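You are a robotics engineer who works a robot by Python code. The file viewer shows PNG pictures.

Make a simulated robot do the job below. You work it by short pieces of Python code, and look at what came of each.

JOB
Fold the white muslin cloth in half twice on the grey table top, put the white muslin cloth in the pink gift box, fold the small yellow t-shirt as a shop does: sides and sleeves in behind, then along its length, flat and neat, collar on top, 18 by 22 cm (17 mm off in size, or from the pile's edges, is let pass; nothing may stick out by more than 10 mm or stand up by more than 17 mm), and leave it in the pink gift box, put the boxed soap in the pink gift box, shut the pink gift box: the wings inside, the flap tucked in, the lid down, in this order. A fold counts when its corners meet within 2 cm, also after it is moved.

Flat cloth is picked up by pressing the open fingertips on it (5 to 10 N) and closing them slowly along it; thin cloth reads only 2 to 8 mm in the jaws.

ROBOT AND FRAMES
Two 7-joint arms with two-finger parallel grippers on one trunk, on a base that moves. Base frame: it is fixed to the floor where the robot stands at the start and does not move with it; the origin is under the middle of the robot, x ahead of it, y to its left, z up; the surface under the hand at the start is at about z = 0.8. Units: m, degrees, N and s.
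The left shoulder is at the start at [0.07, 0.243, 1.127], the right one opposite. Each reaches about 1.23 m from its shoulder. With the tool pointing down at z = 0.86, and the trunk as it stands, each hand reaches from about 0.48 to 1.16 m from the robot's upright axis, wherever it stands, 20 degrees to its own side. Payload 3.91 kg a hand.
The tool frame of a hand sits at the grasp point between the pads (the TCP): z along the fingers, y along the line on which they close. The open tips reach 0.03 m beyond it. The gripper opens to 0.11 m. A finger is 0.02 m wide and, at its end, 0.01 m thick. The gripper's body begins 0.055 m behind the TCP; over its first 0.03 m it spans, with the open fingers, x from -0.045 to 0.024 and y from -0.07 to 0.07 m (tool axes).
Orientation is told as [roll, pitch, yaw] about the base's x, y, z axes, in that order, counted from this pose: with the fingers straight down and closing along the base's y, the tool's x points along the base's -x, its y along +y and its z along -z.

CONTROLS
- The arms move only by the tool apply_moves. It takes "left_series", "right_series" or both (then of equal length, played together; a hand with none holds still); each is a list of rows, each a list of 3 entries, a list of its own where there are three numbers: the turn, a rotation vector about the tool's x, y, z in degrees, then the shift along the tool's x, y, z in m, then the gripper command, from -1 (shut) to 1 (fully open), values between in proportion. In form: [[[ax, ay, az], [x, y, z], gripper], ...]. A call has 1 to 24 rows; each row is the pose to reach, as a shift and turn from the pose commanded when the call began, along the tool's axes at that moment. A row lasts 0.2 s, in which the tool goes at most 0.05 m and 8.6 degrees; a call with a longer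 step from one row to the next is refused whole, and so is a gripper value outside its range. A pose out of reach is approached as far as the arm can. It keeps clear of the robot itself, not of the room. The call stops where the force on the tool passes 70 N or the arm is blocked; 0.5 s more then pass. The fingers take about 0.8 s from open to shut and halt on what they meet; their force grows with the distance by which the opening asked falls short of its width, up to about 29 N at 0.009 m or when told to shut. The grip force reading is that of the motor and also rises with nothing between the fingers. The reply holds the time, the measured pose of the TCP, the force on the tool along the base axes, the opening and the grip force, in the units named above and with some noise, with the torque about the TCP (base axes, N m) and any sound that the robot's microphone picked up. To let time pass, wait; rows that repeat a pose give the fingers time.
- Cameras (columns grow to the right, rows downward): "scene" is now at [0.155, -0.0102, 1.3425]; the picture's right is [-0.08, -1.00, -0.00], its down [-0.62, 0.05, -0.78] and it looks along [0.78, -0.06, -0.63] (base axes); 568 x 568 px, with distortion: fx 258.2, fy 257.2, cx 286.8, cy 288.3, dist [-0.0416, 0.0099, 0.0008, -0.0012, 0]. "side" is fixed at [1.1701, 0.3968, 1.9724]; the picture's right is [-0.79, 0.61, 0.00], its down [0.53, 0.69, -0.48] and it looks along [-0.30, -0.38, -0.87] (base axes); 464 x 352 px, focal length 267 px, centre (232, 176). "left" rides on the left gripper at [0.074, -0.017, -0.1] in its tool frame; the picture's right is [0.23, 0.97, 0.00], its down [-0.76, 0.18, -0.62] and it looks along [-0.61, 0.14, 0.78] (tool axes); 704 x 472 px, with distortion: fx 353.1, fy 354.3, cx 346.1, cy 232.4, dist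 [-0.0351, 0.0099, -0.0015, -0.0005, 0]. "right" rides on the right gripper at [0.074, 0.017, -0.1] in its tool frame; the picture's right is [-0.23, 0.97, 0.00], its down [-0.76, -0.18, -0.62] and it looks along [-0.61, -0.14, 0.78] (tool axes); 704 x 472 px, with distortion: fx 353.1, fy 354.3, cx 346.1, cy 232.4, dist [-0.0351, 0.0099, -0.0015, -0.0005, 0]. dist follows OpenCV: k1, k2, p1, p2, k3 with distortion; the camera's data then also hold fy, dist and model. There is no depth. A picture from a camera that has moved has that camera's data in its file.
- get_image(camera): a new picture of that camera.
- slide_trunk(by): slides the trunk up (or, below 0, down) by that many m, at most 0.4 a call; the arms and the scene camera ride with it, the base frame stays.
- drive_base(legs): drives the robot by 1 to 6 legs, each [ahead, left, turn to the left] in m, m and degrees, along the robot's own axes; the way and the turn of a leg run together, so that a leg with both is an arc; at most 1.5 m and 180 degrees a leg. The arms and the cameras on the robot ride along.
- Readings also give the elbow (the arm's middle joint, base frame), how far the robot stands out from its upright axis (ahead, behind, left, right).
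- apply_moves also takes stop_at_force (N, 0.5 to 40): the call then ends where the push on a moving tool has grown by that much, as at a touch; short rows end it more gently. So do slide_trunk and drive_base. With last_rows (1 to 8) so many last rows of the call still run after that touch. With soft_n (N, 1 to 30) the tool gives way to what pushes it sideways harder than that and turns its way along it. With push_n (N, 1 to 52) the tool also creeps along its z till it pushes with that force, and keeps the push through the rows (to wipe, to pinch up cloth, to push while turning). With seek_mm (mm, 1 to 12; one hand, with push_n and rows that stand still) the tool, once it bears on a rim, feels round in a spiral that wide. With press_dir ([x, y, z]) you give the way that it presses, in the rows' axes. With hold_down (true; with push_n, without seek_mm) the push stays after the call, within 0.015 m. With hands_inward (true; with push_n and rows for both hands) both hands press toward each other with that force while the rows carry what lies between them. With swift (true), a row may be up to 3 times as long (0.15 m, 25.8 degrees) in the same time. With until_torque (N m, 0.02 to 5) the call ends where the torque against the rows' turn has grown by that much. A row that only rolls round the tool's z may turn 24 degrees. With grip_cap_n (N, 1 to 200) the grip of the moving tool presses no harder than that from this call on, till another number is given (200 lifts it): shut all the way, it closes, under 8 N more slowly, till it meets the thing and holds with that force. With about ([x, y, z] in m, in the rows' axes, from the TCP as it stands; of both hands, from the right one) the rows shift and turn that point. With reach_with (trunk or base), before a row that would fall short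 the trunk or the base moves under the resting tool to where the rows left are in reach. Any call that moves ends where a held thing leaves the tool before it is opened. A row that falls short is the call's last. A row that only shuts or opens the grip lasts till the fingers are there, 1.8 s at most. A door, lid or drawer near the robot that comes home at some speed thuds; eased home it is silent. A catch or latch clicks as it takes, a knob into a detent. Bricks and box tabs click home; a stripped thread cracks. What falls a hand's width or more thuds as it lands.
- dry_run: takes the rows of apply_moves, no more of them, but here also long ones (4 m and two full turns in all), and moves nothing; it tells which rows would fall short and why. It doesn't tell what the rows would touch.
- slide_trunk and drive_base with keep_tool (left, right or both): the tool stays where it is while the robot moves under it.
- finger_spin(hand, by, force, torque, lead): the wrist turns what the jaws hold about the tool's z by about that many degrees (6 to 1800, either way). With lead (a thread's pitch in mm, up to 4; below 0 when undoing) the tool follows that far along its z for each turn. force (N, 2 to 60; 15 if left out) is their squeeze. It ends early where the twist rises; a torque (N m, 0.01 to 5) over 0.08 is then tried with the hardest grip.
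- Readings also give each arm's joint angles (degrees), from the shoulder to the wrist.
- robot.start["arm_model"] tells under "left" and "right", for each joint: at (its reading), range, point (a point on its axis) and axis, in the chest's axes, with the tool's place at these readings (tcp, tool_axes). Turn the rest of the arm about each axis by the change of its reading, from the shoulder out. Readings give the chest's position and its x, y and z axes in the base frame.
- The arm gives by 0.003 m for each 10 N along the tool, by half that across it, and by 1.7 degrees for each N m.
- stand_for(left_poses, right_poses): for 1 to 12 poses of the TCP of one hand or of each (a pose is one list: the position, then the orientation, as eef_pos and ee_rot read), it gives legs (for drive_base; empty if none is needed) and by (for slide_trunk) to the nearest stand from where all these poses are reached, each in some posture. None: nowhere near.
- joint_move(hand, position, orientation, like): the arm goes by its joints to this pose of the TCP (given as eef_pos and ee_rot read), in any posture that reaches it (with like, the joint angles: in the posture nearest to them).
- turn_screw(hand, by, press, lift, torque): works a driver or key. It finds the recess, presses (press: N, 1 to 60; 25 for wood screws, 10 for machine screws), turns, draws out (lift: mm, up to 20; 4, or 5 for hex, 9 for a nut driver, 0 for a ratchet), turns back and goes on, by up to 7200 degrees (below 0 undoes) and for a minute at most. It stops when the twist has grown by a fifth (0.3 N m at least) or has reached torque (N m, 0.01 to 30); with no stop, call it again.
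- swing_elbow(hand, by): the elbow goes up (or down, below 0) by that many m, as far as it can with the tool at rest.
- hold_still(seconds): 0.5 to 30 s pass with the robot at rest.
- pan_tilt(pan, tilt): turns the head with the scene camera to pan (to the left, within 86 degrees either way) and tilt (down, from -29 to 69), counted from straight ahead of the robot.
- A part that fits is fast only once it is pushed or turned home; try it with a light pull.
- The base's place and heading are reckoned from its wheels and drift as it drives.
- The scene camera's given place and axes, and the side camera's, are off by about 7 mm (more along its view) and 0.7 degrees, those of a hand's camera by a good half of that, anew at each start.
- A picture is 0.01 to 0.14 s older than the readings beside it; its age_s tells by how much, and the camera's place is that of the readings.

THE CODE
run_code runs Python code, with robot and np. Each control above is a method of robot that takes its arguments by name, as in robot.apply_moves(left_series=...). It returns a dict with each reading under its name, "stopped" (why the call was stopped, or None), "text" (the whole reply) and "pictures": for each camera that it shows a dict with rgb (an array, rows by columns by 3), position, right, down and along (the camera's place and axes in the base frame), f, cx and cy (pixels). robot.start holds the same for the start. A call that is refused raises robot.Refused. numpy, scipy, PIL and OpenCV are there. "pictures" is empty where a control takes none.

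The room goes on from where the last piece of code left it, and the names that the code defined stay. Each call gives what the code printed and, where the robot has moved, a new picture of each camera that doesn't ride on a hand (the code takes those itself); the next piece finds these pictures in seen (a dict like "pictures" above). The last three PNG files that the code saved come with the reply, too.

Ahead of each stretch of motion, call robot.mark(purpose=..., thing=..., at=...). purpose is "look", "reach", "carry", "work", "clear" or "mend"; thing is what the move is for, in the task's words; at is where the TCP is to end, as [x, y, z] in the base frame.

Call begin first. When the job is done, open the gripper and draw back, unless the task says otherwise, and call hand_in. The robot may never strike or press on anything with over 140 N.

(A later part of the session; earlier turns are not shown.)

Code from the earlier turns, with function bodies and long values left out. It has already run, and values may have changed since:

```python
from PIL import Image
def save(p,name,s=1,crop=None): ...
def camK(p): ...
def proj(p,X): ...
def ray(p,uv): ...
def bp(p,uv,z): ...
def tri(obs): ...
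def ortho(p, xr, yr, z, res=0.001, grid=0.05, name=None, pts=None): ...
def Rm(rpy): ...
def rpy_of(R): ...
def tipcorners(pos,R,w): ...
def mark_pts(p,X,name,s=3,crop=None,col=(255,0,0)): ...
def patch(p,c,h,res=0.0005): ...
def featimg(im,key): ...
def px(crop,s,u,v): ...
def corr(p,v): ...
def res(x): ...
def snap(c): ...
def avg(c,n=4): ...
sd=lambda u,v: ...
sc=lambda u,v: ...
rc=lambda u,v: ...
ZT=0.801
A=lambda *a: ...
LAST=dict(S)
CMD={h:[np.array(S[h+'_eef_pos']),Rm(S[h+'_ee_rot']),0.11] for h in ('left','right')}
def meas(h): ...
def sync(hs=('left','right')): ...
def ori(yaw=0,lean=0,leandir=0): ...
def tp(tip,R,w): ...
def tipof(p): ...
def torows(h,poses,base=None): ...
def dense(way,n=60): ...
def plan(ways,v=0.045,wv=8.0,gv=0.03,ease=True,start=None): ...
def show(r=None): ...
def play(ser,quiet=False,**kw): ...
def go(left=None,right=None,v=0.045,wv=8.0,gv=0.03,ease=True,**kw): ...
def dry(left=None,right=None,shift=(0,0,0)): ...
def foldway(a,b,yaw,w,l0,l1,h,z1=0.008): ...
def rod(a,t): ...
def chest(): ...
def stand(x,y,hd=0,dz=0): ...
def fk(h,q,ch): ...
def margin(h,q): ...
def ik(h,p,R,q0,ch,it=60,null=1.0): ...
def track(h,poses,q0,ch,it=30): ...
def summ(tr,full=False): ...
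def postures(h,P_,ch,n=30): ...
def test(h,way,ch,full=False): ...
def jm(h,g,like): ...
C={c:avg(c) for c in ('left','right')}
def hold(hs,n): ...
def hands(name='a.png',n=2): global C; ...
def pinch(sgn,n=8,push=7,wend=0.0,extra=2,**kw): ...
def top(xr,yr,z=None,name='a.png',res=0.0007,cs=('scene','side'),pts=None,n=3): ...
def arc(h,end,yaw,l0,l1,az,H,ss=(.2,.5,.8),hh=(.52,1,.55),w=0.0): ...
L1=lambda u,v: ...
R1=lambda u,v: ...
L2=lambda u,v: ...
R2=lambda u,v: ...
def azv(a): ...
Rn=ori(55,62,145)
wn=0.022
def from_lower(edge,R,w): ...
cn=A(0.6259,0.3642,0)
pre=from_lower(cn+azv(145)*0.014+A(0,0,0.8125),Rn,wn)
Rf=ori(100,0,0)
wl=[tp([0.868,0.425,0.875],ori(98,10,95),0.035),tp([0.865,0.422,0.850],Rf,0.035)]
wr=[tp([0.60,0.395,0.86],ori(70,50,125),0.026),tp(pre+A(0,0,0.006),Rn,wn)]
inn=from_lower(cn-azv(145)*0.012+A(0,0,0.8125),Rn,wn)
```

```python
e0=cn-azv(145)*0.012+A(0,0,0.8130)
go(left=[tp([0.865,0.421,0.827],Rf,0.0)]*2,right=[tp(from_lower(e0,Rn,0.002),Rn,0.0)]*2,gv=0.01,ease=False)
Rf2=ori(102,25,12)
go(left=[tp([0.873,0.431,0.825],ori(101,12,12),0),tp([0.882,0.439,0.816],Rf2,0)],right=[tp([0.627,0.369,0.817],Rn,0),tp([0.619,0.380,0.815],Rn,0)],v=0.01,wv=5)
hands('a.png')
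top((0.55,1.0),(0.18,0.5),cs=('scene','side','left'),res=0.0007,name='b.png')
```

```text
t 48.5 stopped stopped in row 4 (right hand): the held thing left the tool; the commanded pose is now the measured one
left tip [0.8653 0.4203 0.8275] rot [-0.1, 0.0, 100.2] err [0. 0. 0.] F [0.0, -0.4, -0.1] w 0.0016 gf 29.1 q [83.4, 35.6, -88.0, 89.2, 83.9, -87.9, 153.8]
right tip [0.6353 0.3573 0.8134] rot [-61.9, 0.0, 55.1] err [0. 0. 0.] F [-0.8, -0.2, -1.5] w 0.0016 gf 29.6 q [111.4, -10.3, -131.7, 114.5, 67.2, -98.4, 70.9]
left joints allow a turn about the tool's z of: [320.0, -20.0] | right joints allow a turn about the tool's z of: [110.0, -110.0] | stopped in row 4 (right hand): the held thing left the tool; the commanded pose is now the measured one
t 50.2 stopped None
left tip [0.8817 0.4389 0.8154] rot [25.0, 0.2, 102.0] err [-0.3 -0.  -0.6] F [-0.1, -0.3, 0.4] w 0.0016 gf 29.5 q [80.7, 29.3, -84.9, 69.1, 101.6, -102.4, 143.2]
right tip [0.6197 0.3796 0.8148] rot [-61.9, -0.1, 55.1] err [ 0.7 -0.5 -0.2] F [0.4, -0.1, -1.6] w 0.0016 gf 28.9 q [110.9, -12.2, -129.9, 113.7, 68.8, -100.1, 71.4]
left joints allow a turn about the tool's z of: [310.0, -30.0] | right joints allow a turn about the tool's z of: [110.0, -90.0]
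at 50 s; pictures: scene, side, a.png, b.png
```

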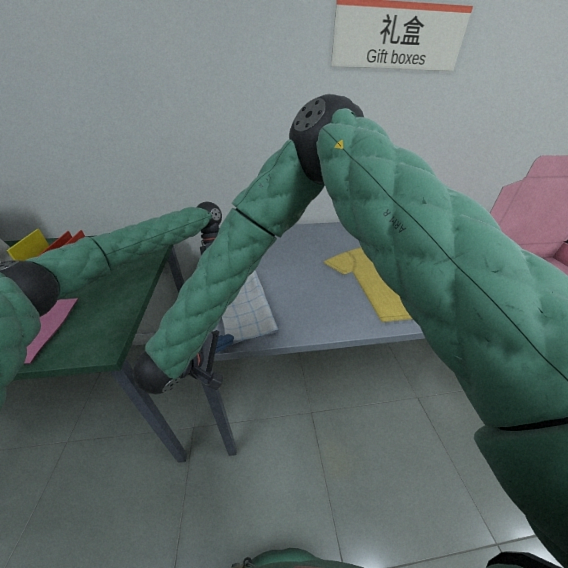

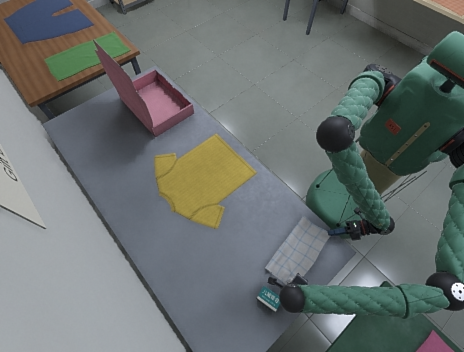

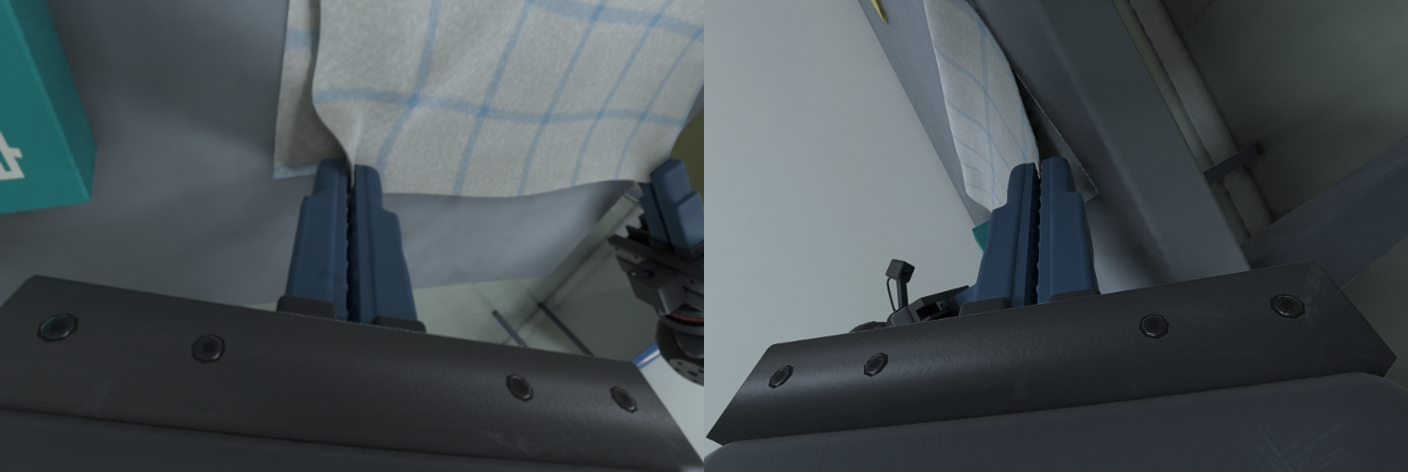

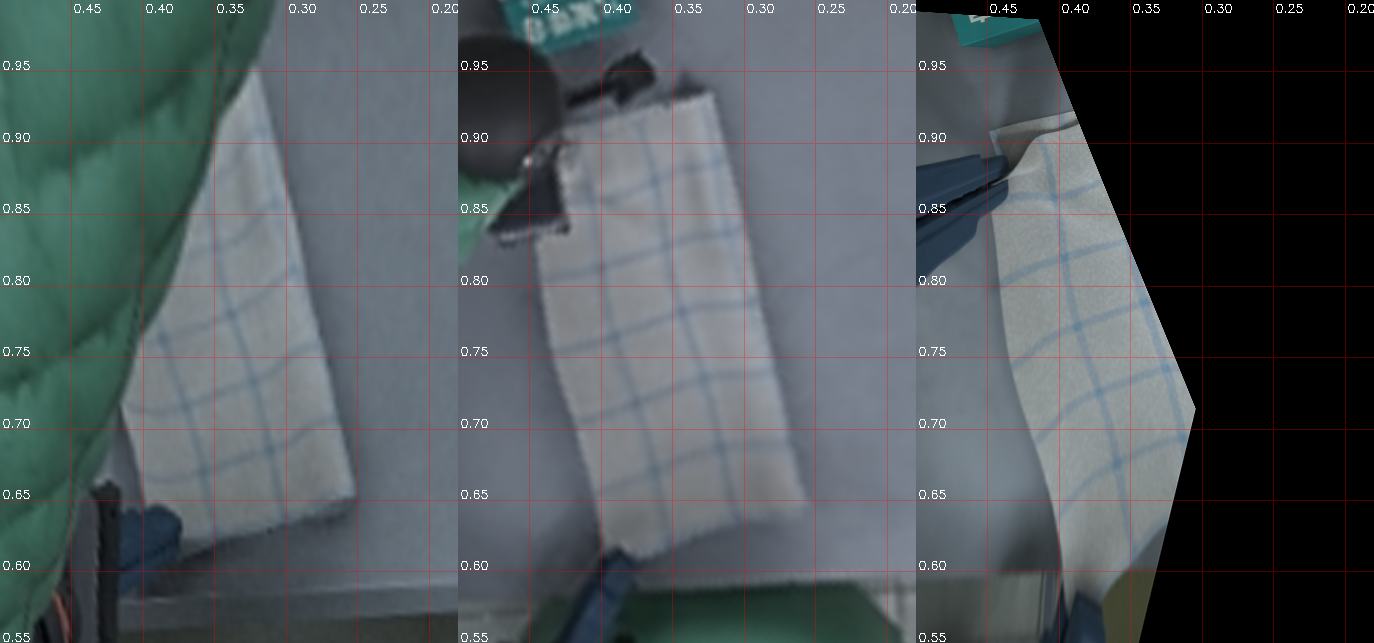

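```python
robot.mark(purpose='clear',thing='white muslin cloth',at=[0.91,0.44,0.90])
eR_=A(0.619,0.380,0.8135);a12=azv(12)
Rv=ori(102,0,0)
go(left=[tp(A(0.880,0.439,0.8125)+a12*0.012,ori(102,10,12),0.024),tp(A(0.884,0.440,0.8065)+a12*0.014,Rv,0.028),tp(A(0.903,0.444,0.8060)+a12*0.014,Rv,0.028),tp(A(0.905,0.444,0.86)+a12*0.014,Rv,0.028)],
   right=[tp(from_lower(eR_,Rn,0.018),Rn,0.018),tp(from_lower(eR_+azv(145)*0.012,Rn,0.02),Rn,0.02),tp(from_lower(eR_+azv(145)*0.03,Rn,0.02),Rn,0.02),tp(from_lower(eR_+azv(145)*0.035+A(0,0,.04),Rn,0.02),Rn,0.02)],v=0.012,gv=0.012)
hands('a.png')
top((0.55,1.0),(0.18,0.5),cs=('scene','side','left'),res=0.0007,name='b.png')
```

```text
t 52.7 stopped None
left tip [0.9183 0.4469 0.8602] rot [0.1, -0.1, 102.0] err [-0.3 -0.   0.2] F [0.5, -0.4, 0.4] w 0.0288 gf 0.0 q [85.6, 33.7, -87.1, 80.6, 85.8, -89.8, 148.8]
right tip [0.5944 0.3969 0.8628] rot [-61.9, 0.1, 55.1] err [ 0.2 -0.5  0.5] F [-1.0, 0.1, -1.7] w 0.0186 gf 0.1 q [114.1, -12.2, -125.0, 115.9, 72.8, -102.8, 70.6]
left joints allow a turn about the tool's z of: [320.0, -20.0] | right joints allow a turn about the tool's z of: [100.0, -120.0]
at 53 s; pictures: scene, side, a.png, b.png
```

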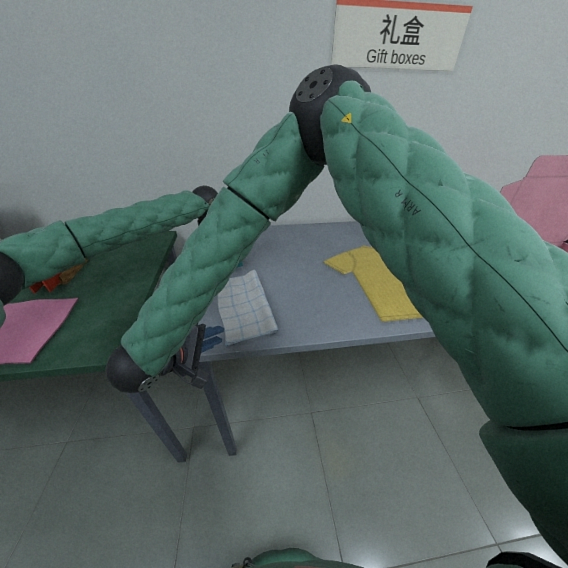

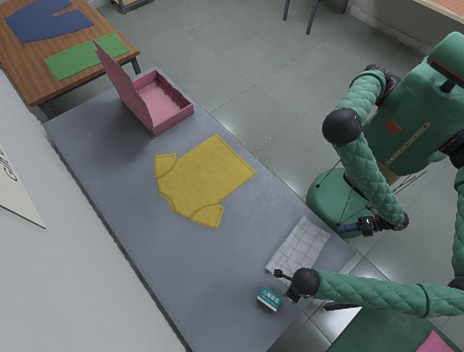

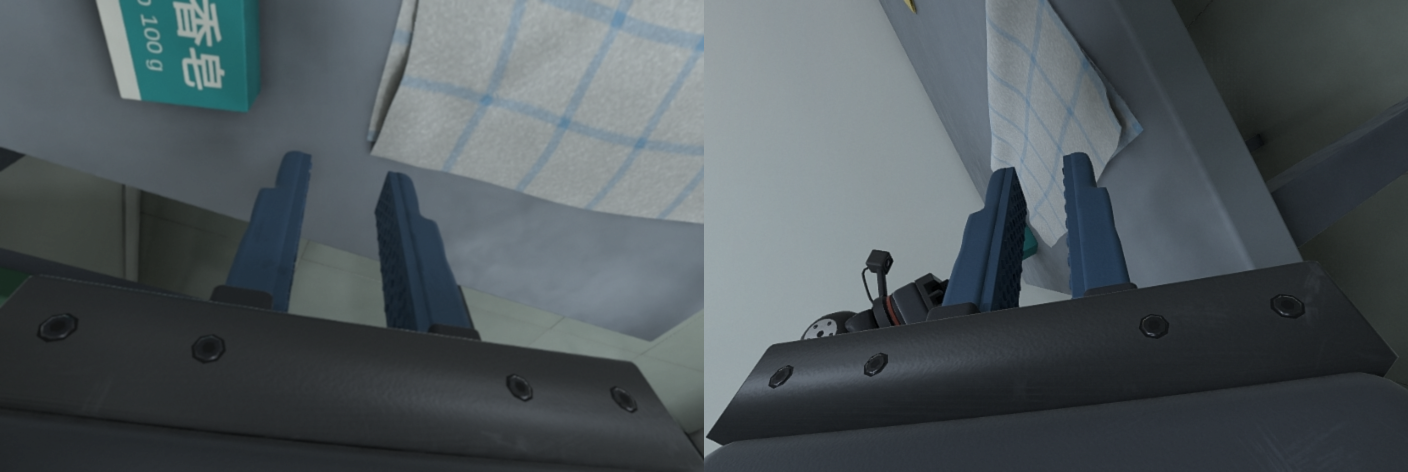

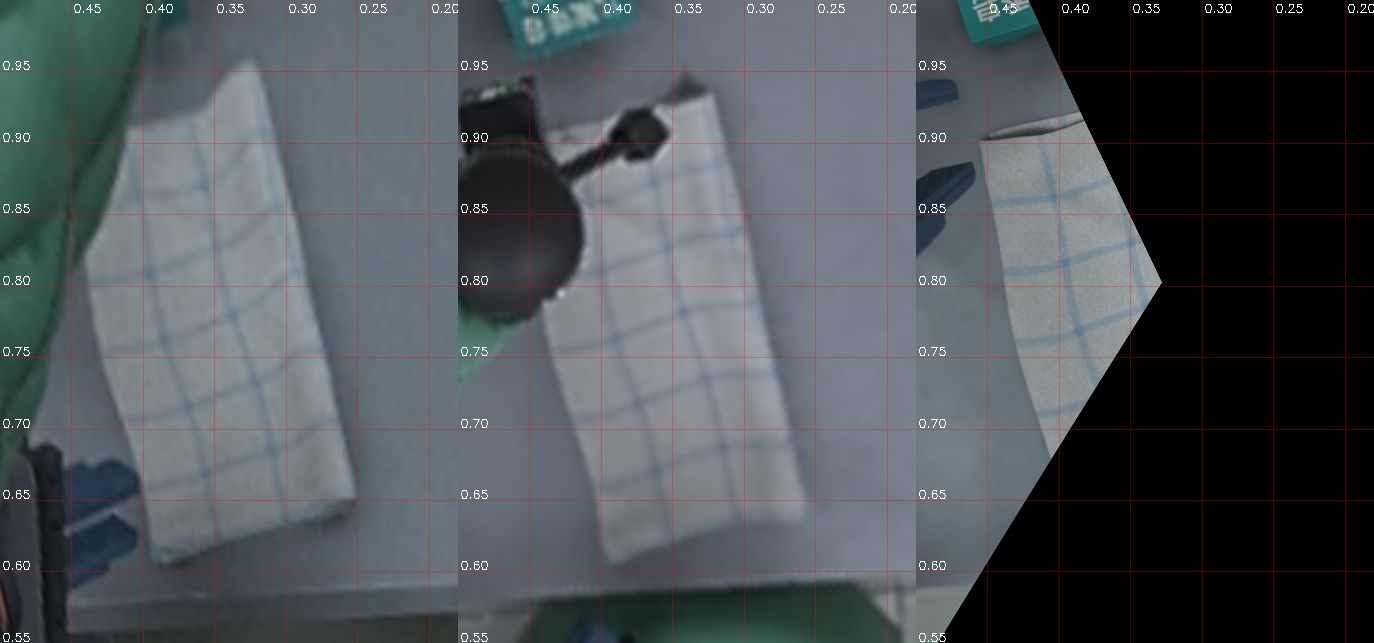

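```python
a12=azv(12.3);Rv=ori(102.3,0,0)
farmid=A(0.917,0.389,0)
t0=farmid-a12*0.027
robot.mark(purpose='reach',thing='white muslin cloth',at=[float(t0[0]),float(t0[1]),0.84])
wl=[tp(t0+A(0.005,0.02,0.855),Rv,0.03),tp(t0+A(0,0,0.822),Rv,0.03)]
wr=[tp([0.59,0.26,0.92],ori(75,35,160),0.03),tp([0.62,0.07,0.93],ori(100,0,0),0.04)]
print(dry(wl,wr))
go(left=wl,right=wr)
hands('a.png')
top((0.55,1.0),(0.18,0.5),cs=('scene','side','left','right'),res=0.0008,name='b.png')
```

```text
every row is in reach
t 56.1 stopped None
left tip [0.8905 0.3831 0.8216] rot [0.1, -0.2, 102.0] err [-0.  -0.2 -0.4] F [0.6, -0.1, 0.2] w 0.0288 gf 0.1 q [83.4, 30.9, -88.2, 83.7, 84.1, -87.7, 154.8]
right tip [0.6197 0.0693 0.9297] rot [0.1, -0.1, 99.9] err [-0.2 -0.7 -0.3] F [0.1, -0.3, 0.1] w 0.0396 gf 0.0 q [123.4, 48.1, -126.0, 125.9, 102.1, -69.7, -31.2]
left joints allow a turn about the tool's z of: [320.0, -20.0] | right joints allow a turn about the tool's z of: [210.0, -140.0]
at 56 s; pictures: scene, side, a.png, b.png
```

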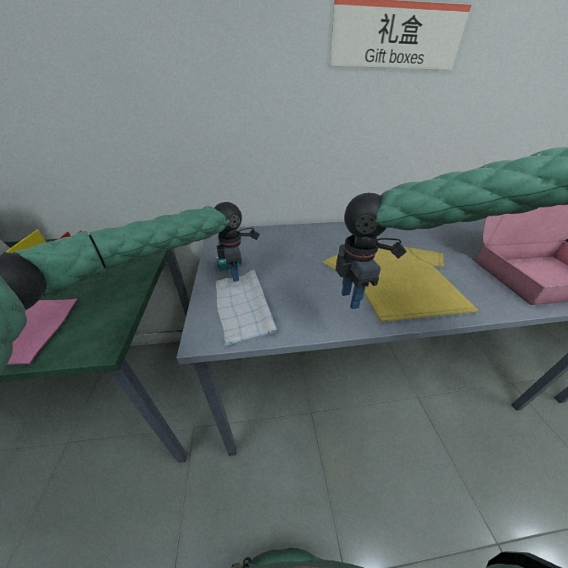

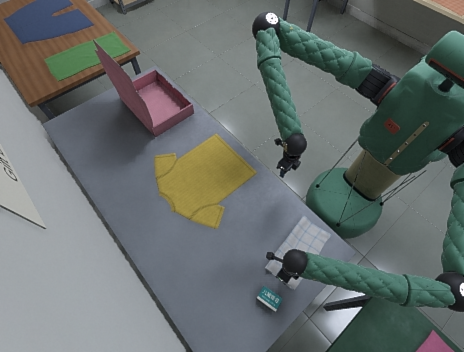

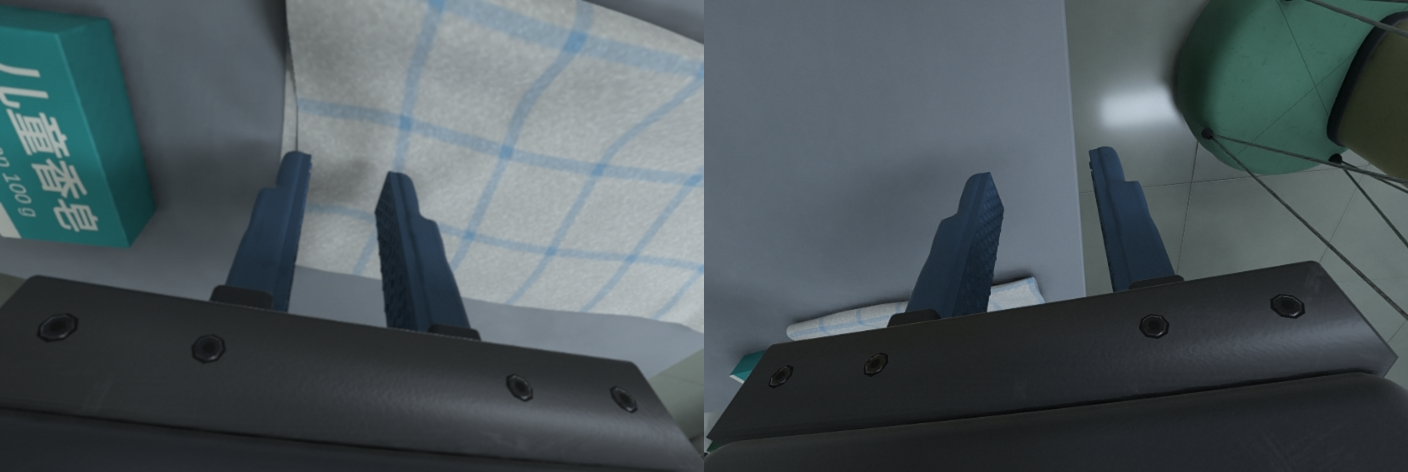

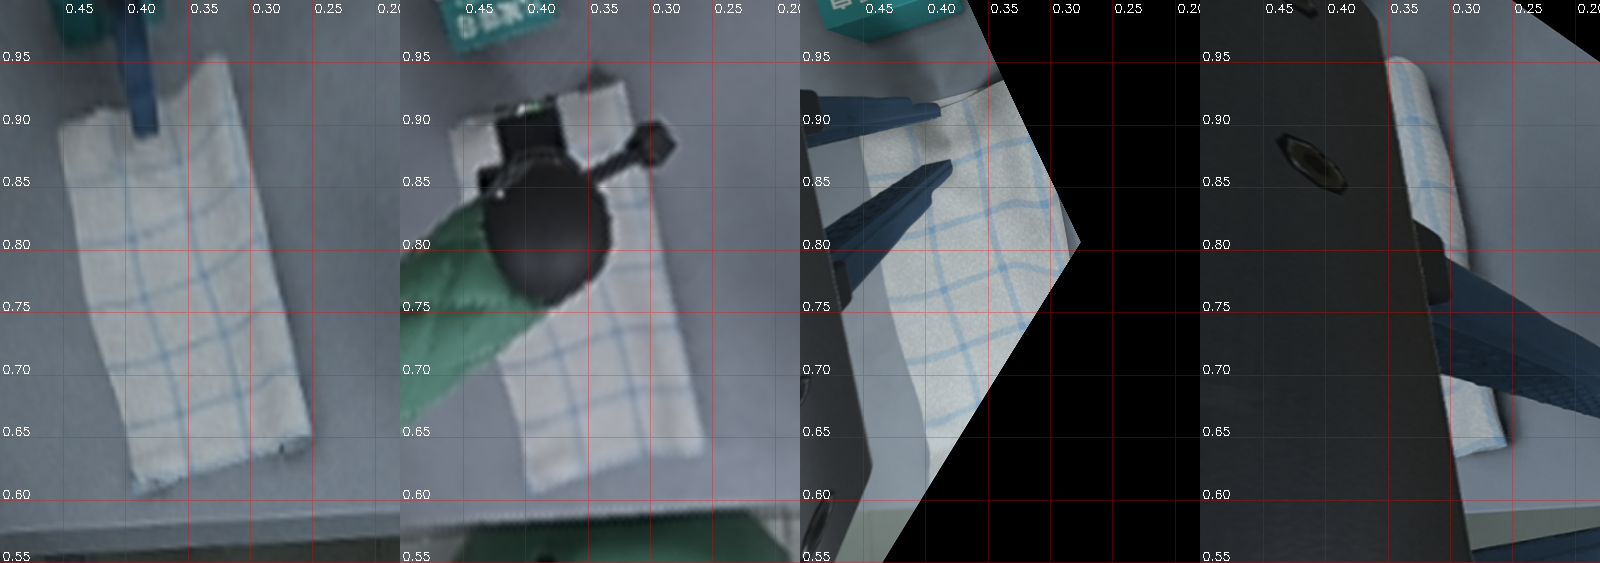

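```python
t0=farmid-a12*0.0295+azv(102.3)*0.002
go(left=[tp(t0+A(0,0,0.808),Rv,0.03)],v=0.012,quiet=True)
play(hold(('left',),4),push_n=7);sync(['left'])
robot.mark(purpose='work',thing='white muslin cloth',at=list(map(float,CMD['left'][0]-a12*0.013)))
pinch({'left':-a12},n=5,extra=1)
C['left']=avg('left',2);C['scene']=avg('scene')
Image.fromarray(np.hstack([mark_pts(C['left'],None,None,2,(150,0,600,350)),mark_pts(C['scene'],None,None,7,(195,255,295,355))])).save('a.png')
```

```text
t 58.0 stopped None
left tip [0.8878 0.3848 0.8019] rot [-0.1, -0.2, 102.0] err [ 0.   0.  -6.1] F [0.1, -0.1, 5.7] w 0.0288 gf 0.1 q [82.1, 31.0, -88.4, 83.8, 82.9, -86.6, 154.8]
right tip [0.6192 0.0692 0.9298] rot [0.1, -0.1, 99.9] err [-0.7 -0.8 -0.2] F [0.2, -0.1, 0.1] w 0.0396 gf 0.0 q [123.3, 48.1, -126.0, 125.8, 102.1, -69.7, -31.1]
left joints allow a turn about the tool's z of: [320.0, -20.0]
t 59.7 stopped None
left tip [0.8755 0.3817 0.8019] rot [-0.4, 0.1, 102.4] err [ 0.7 -0.1  0. ] F [1.3, -0.3, 4.9] w 0.0016 gf 25.2 q [81.8, 31.9, -88.2, 86.2, 82.5, -86.4, 156.7]
right tip [0.6198 0.0691 0.9294] rot [0.1, -0.1, 99.9] err [-0.1 -0.9 -0.6] F [0.1, -0.1, -0.2] w 0.0396 gf 0.1 q [123.3, 48.1, -126.0, 125.8, 102.1, -69.7, -31.2]
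left joints allow a turn about the tool's z of: [320.0, -10.0]
at 60 s; pictures: scene, side, a.png
```

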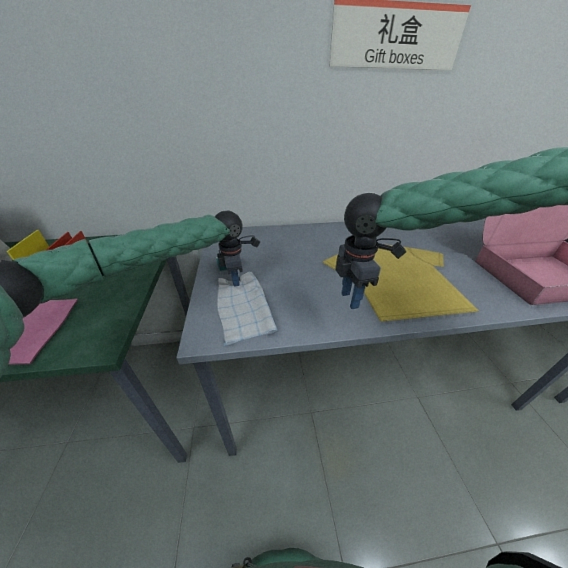

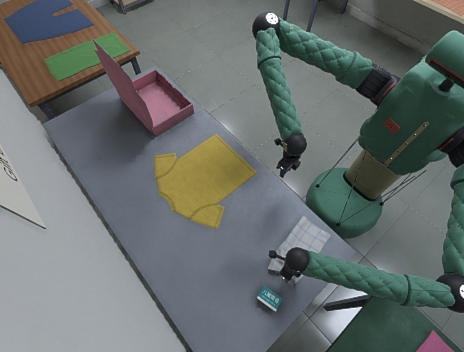

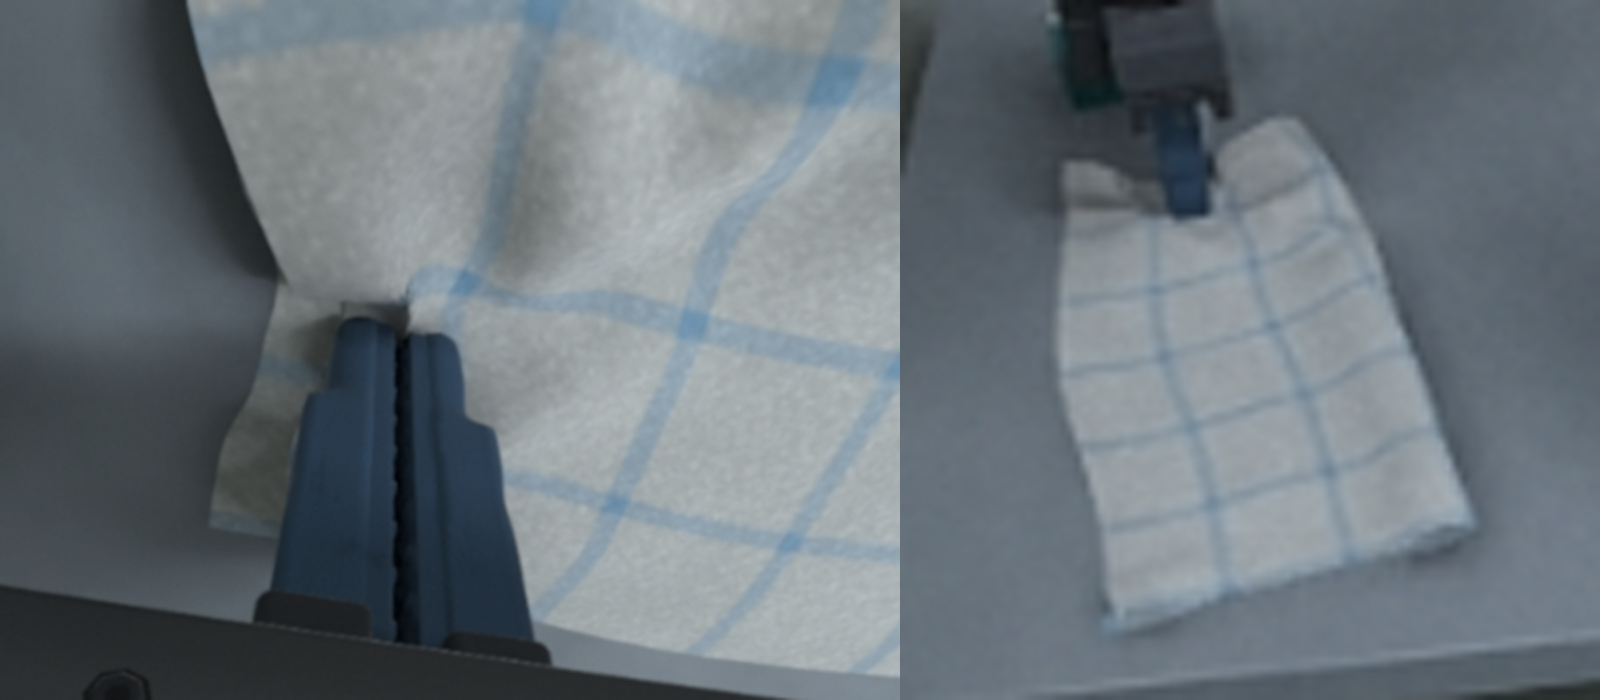

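```python
top((0.80,0.98),(0.28,0.5),cs=('scene','side','left'),res=0.0004,name='b.png',n=5)
```

```text
at 60 s; pictures: b.png
```

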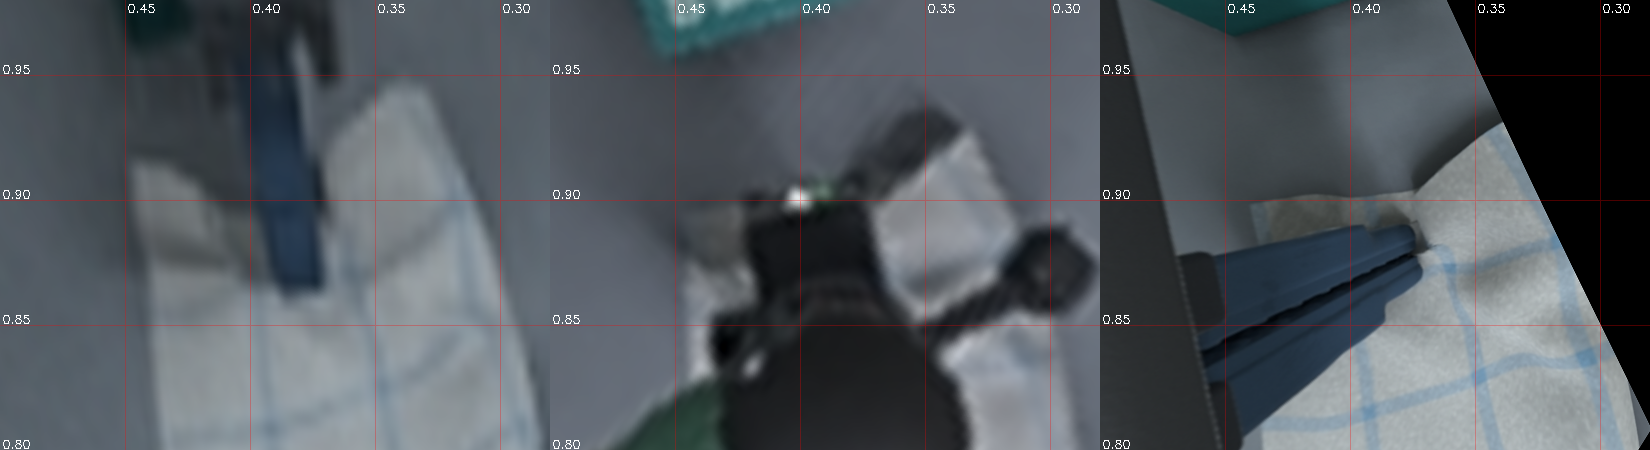

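```python
tp0=tipof(CMD['left'])
go(left=[tp(tp0+A(0,0,0.008)-a12*0.002,Rv,0),tp(tp0+A(0,0,0.035)-a12*0.018,ori(102.3,5,192.3),0)],v=0.015)
sync(['left'])
C['left']=avg('left',2);C['scene']=avg('scene');C['right']=avg('right');C['side']=avg('side')
Image.fromarray(np.hstack([mark_pts(C['left'],None,None,2,(150,0,600,350)),mark_pts(C['scene'],None,None,7,(195,245,295,345))])).save('a.png')
Image.fromarray(np.hstack([mark_pts(C['side'],None,None,10,(255,230,325,300))])).save('b.png')
```

```text
t 60.9 stopped None
left tip [0.8569 0.3779 0.834 ] rot [-4.6, -0.1, 102.2] err [-0.8 -0.  -2.9] F [0.0, -0.4, -0.2] w 0.0016 gf 25.2 q [83.4, 33.7, -87.7, 92.3, 79.5, -87.1, 160.9]
right tip [0.62   0.0692 0.9293] rot [0.1, -0.1, 99.9] err [ 0.1 -0.8 -0.7] F [0.0, -0.4, -0.1] w 0.0396 gf 0.1 q [123.3, 48.1, -126.0, 125.8, 102.1, -69.7, -31.2]
left joints allow a turn about the tool's z of: [330.0, -10.0]
at 61 s; pictures: scene, side, a.png, b.png
```

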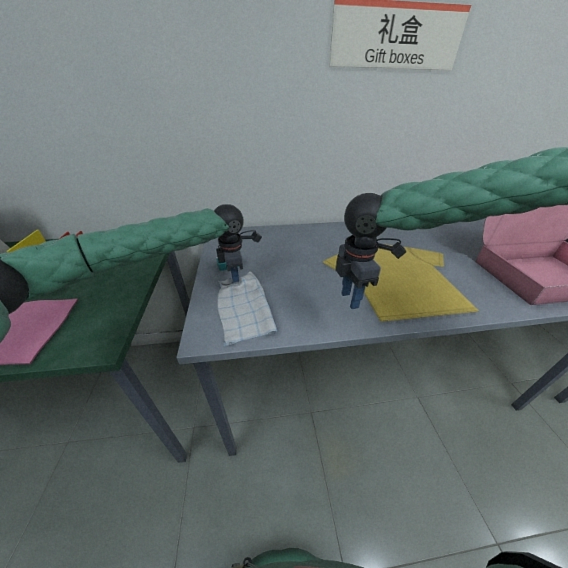

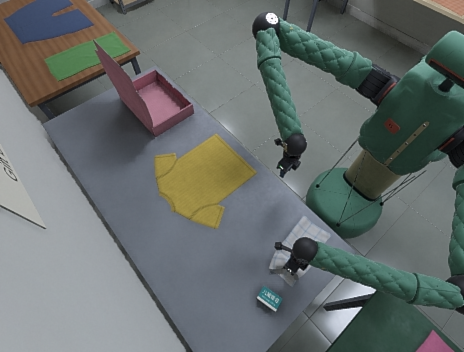

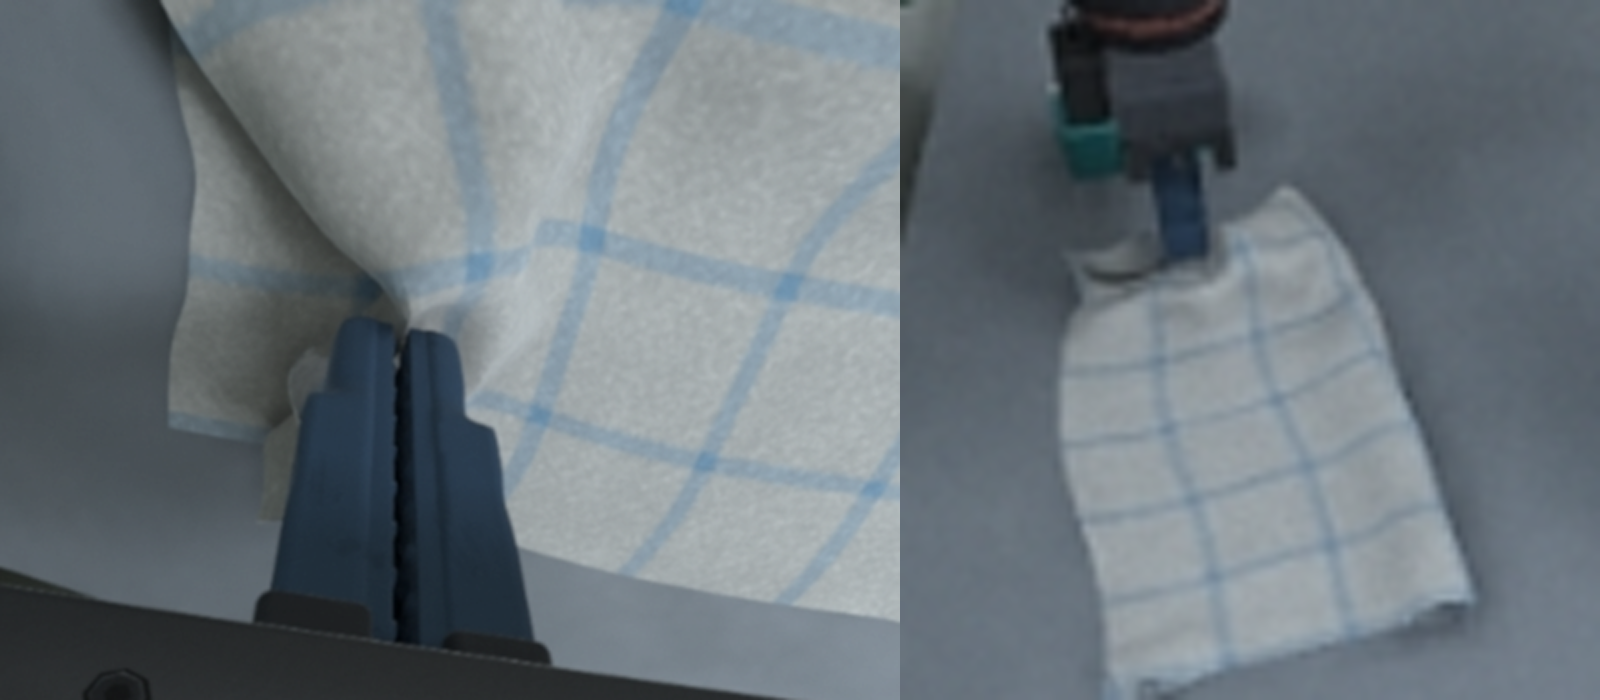

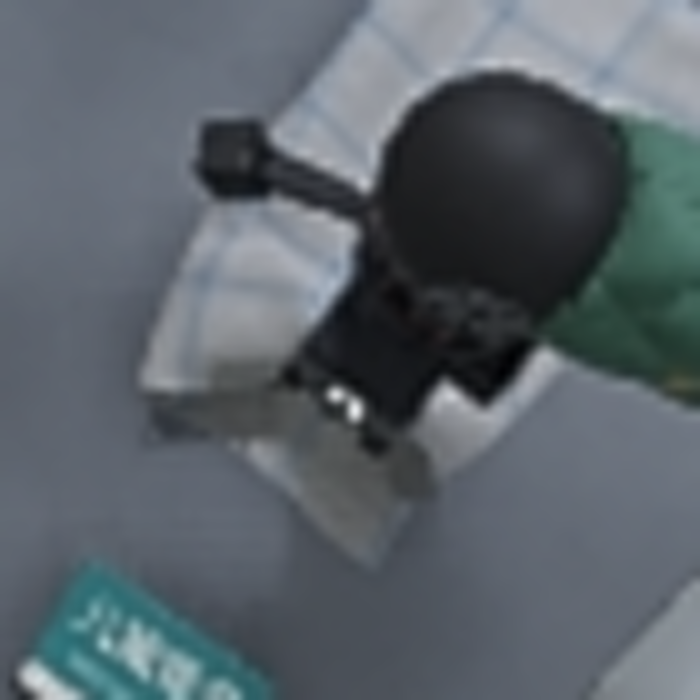

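```python
top((0.56,0.98),(0.22,0.5),cs=('scene','side','left'),res=0.0005,name='b.png',n=5)
```

```text
at 61 s; pictures: b.png
```

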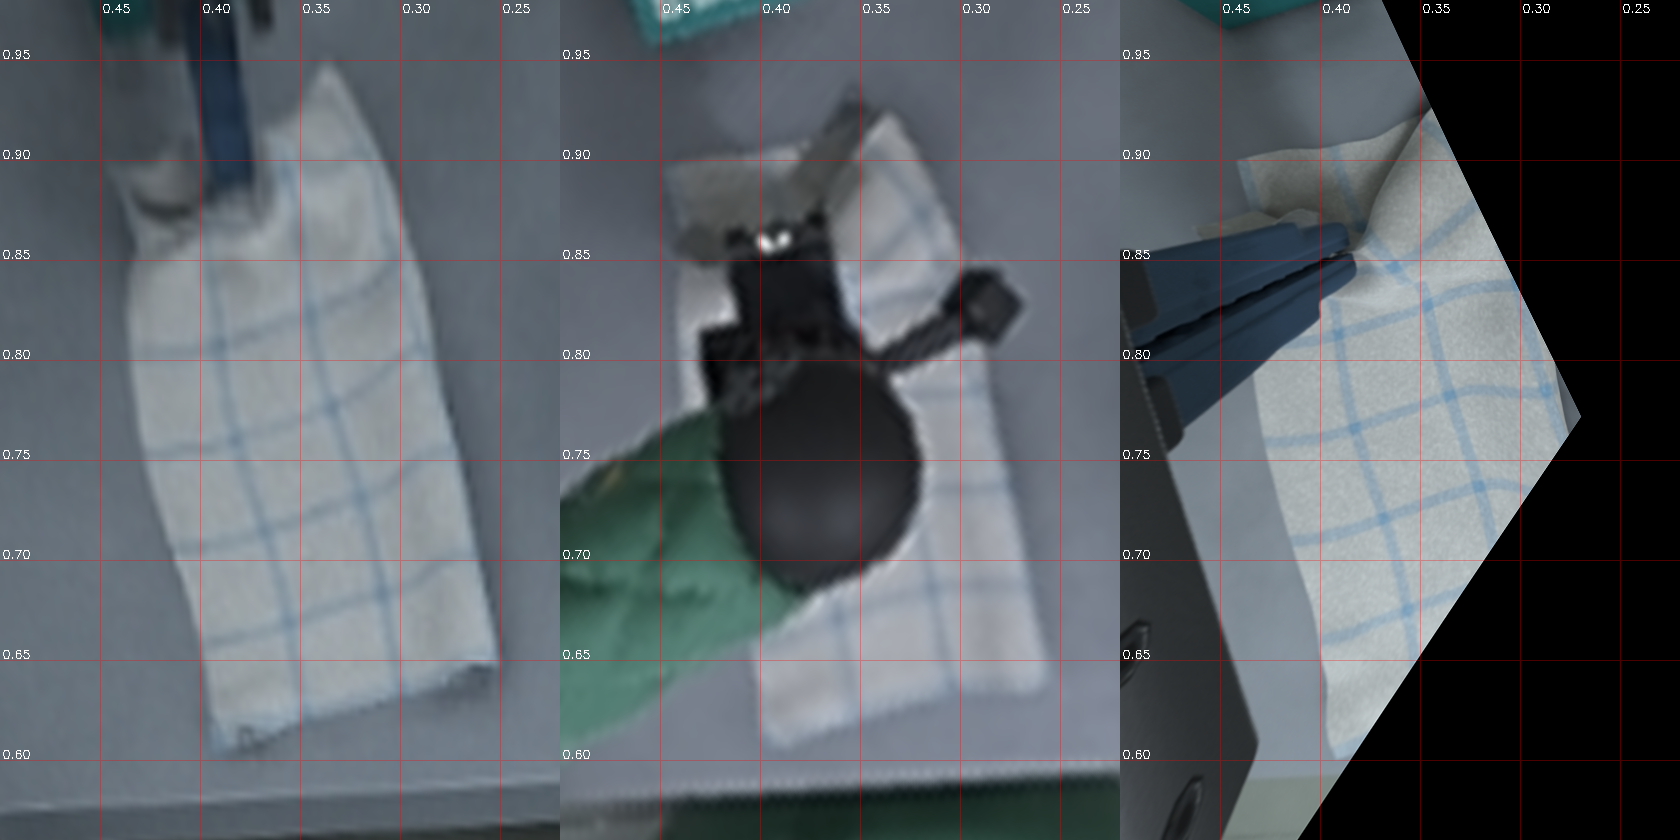

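```python
robot.mark(purpose='mend',thing='white muslin cloth',at=[0.89,0.385,0.85])
b0=A(0.873,0.381,0)
go(left=[tp(b0+A(0,0,0.809),Rv,0),tp(b0+a12*0.022+A(0,0,0.8075),Rv,0.046),tp(b0+a12*0.024+A(0,0,0.828),Rv,0.046)],v=0.015,gv=0.016)
top((0.80,0.98),(0.28,0.5),cs=('scene','side','left'),res=0.0004,name='b.png',n=4)
Image.fromarray(np.hstack([mark_pts(C['left'],None,None,2,(150,0,600,350)),mark_pts(C['scene'],None,None,7,(195,250,295,350))])).save('a.png')
```

```text
t 63.2 stopped None
left tip [0.8965 0.3861 0.828 ] rot [-0.3, -0.2, 102.2] err [-0.  -0.1  0. ] F [0.4, 0.3, 0.1] w 0.0456 gf 0.1 q [82.9, 30.8, -86.8, 83.2, 83.2, -88.5, 154.4]
right tip [0.6198 0.0692 0.9294] rot [0.1, -0.1, 99.9] err [-0.1 -0.8 -0.6] F [0.0, -0.3, 0.2] w 0.0396 gf 0.0 q [123.3, 48.1, -126.0, 125.8, 102.0, -69.6, -31.1]
left joints allow a turn about the tool's z of: [320.0, -20.0]
at 63 s; pictures: scene, side, b.png, a.png
```

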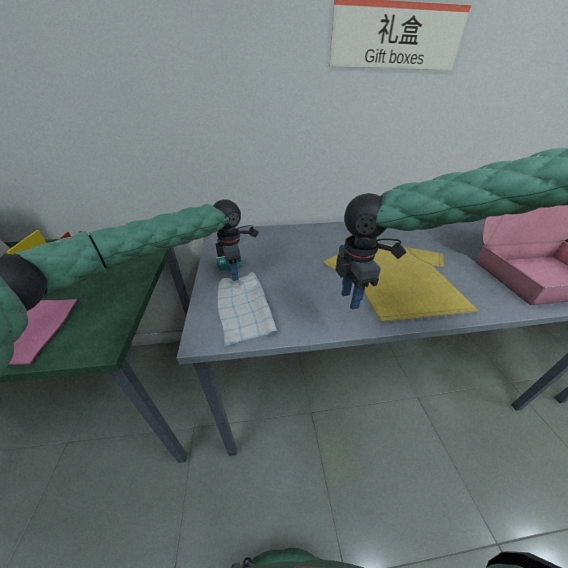

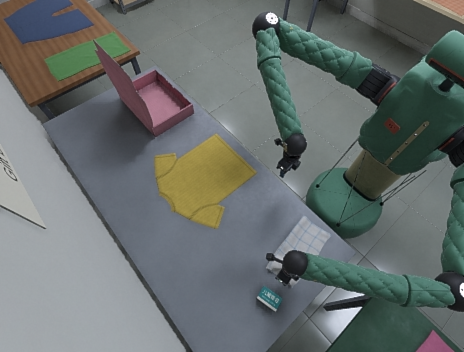

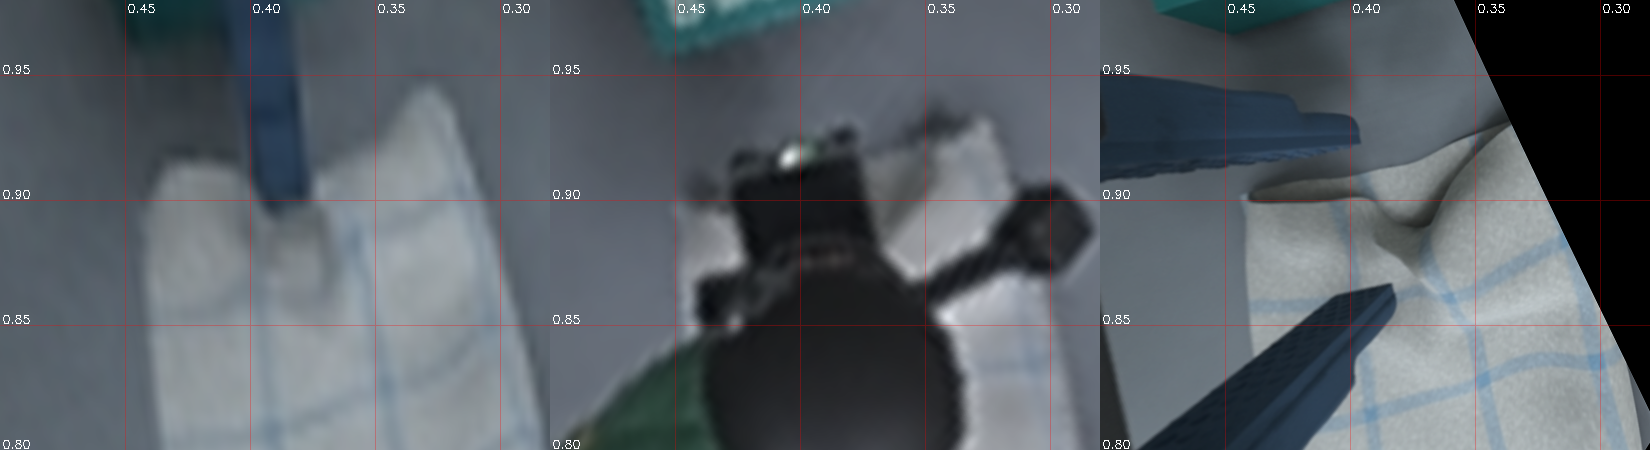

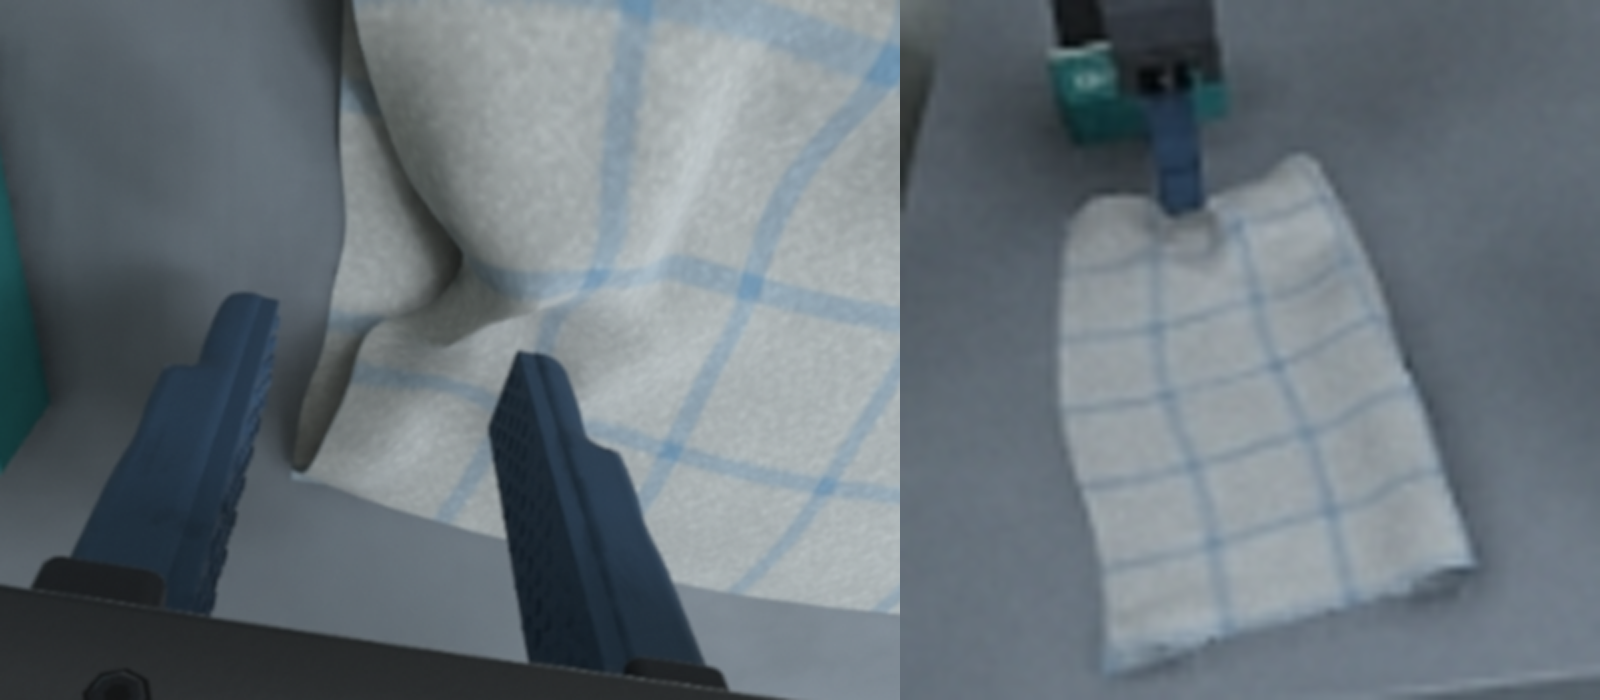

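```python
Rv1=ori(102.3,1.0,12.3)
t0=A(0.8845,0.3755,0)
robot.mark(purpose='reach',thing='white muslin cloth',at=[0.8845,0.3755,0.832])
go(left=[tp(t0+A(0.003,0.001,0.820),Rv1,0.037),tp(t0+A(0,0,0.807),Rv1,0.035)],v=0.012,quiet=True)
play(hold(('left',),4),push_n=9);sync(['left'])
C['left']=avg('left',2);i1=mark_pts(C['left'],None,None,2,(150,0,600,350))
Image.fromarray(i1).save('a.png');print(LAST['left_moment'])
```

```text
t 65.4 stopped None
left tip [0.8851 0.3756 0.8015] rot [0.6, -0.2, 102.2] err [ 0.4 -0.  -5.5] F [-0.4, 0.1, 8.8] w 0.0336 gf 0.1 q [81.9, 30.4, -88.1, 83.6, 83.3, -87.1, 155.5]
right tip [0.6196 0.0692 0.9294] rot [0.1, -0.1, 99.9] err [-0.3 -0.8 -0.6] F [-0.2, -0.2, 0.0] w 0.0396 gf 0.1 q [123.3, 48.1, -126.0, 125.7, 102.2, -69.7, -31.2]
left joints allow a turn about the tool's z of: [320.0, -20.0]
[0.07, -0.1, 0.01]
at 65 s; pictures: scene, side, a.png
```

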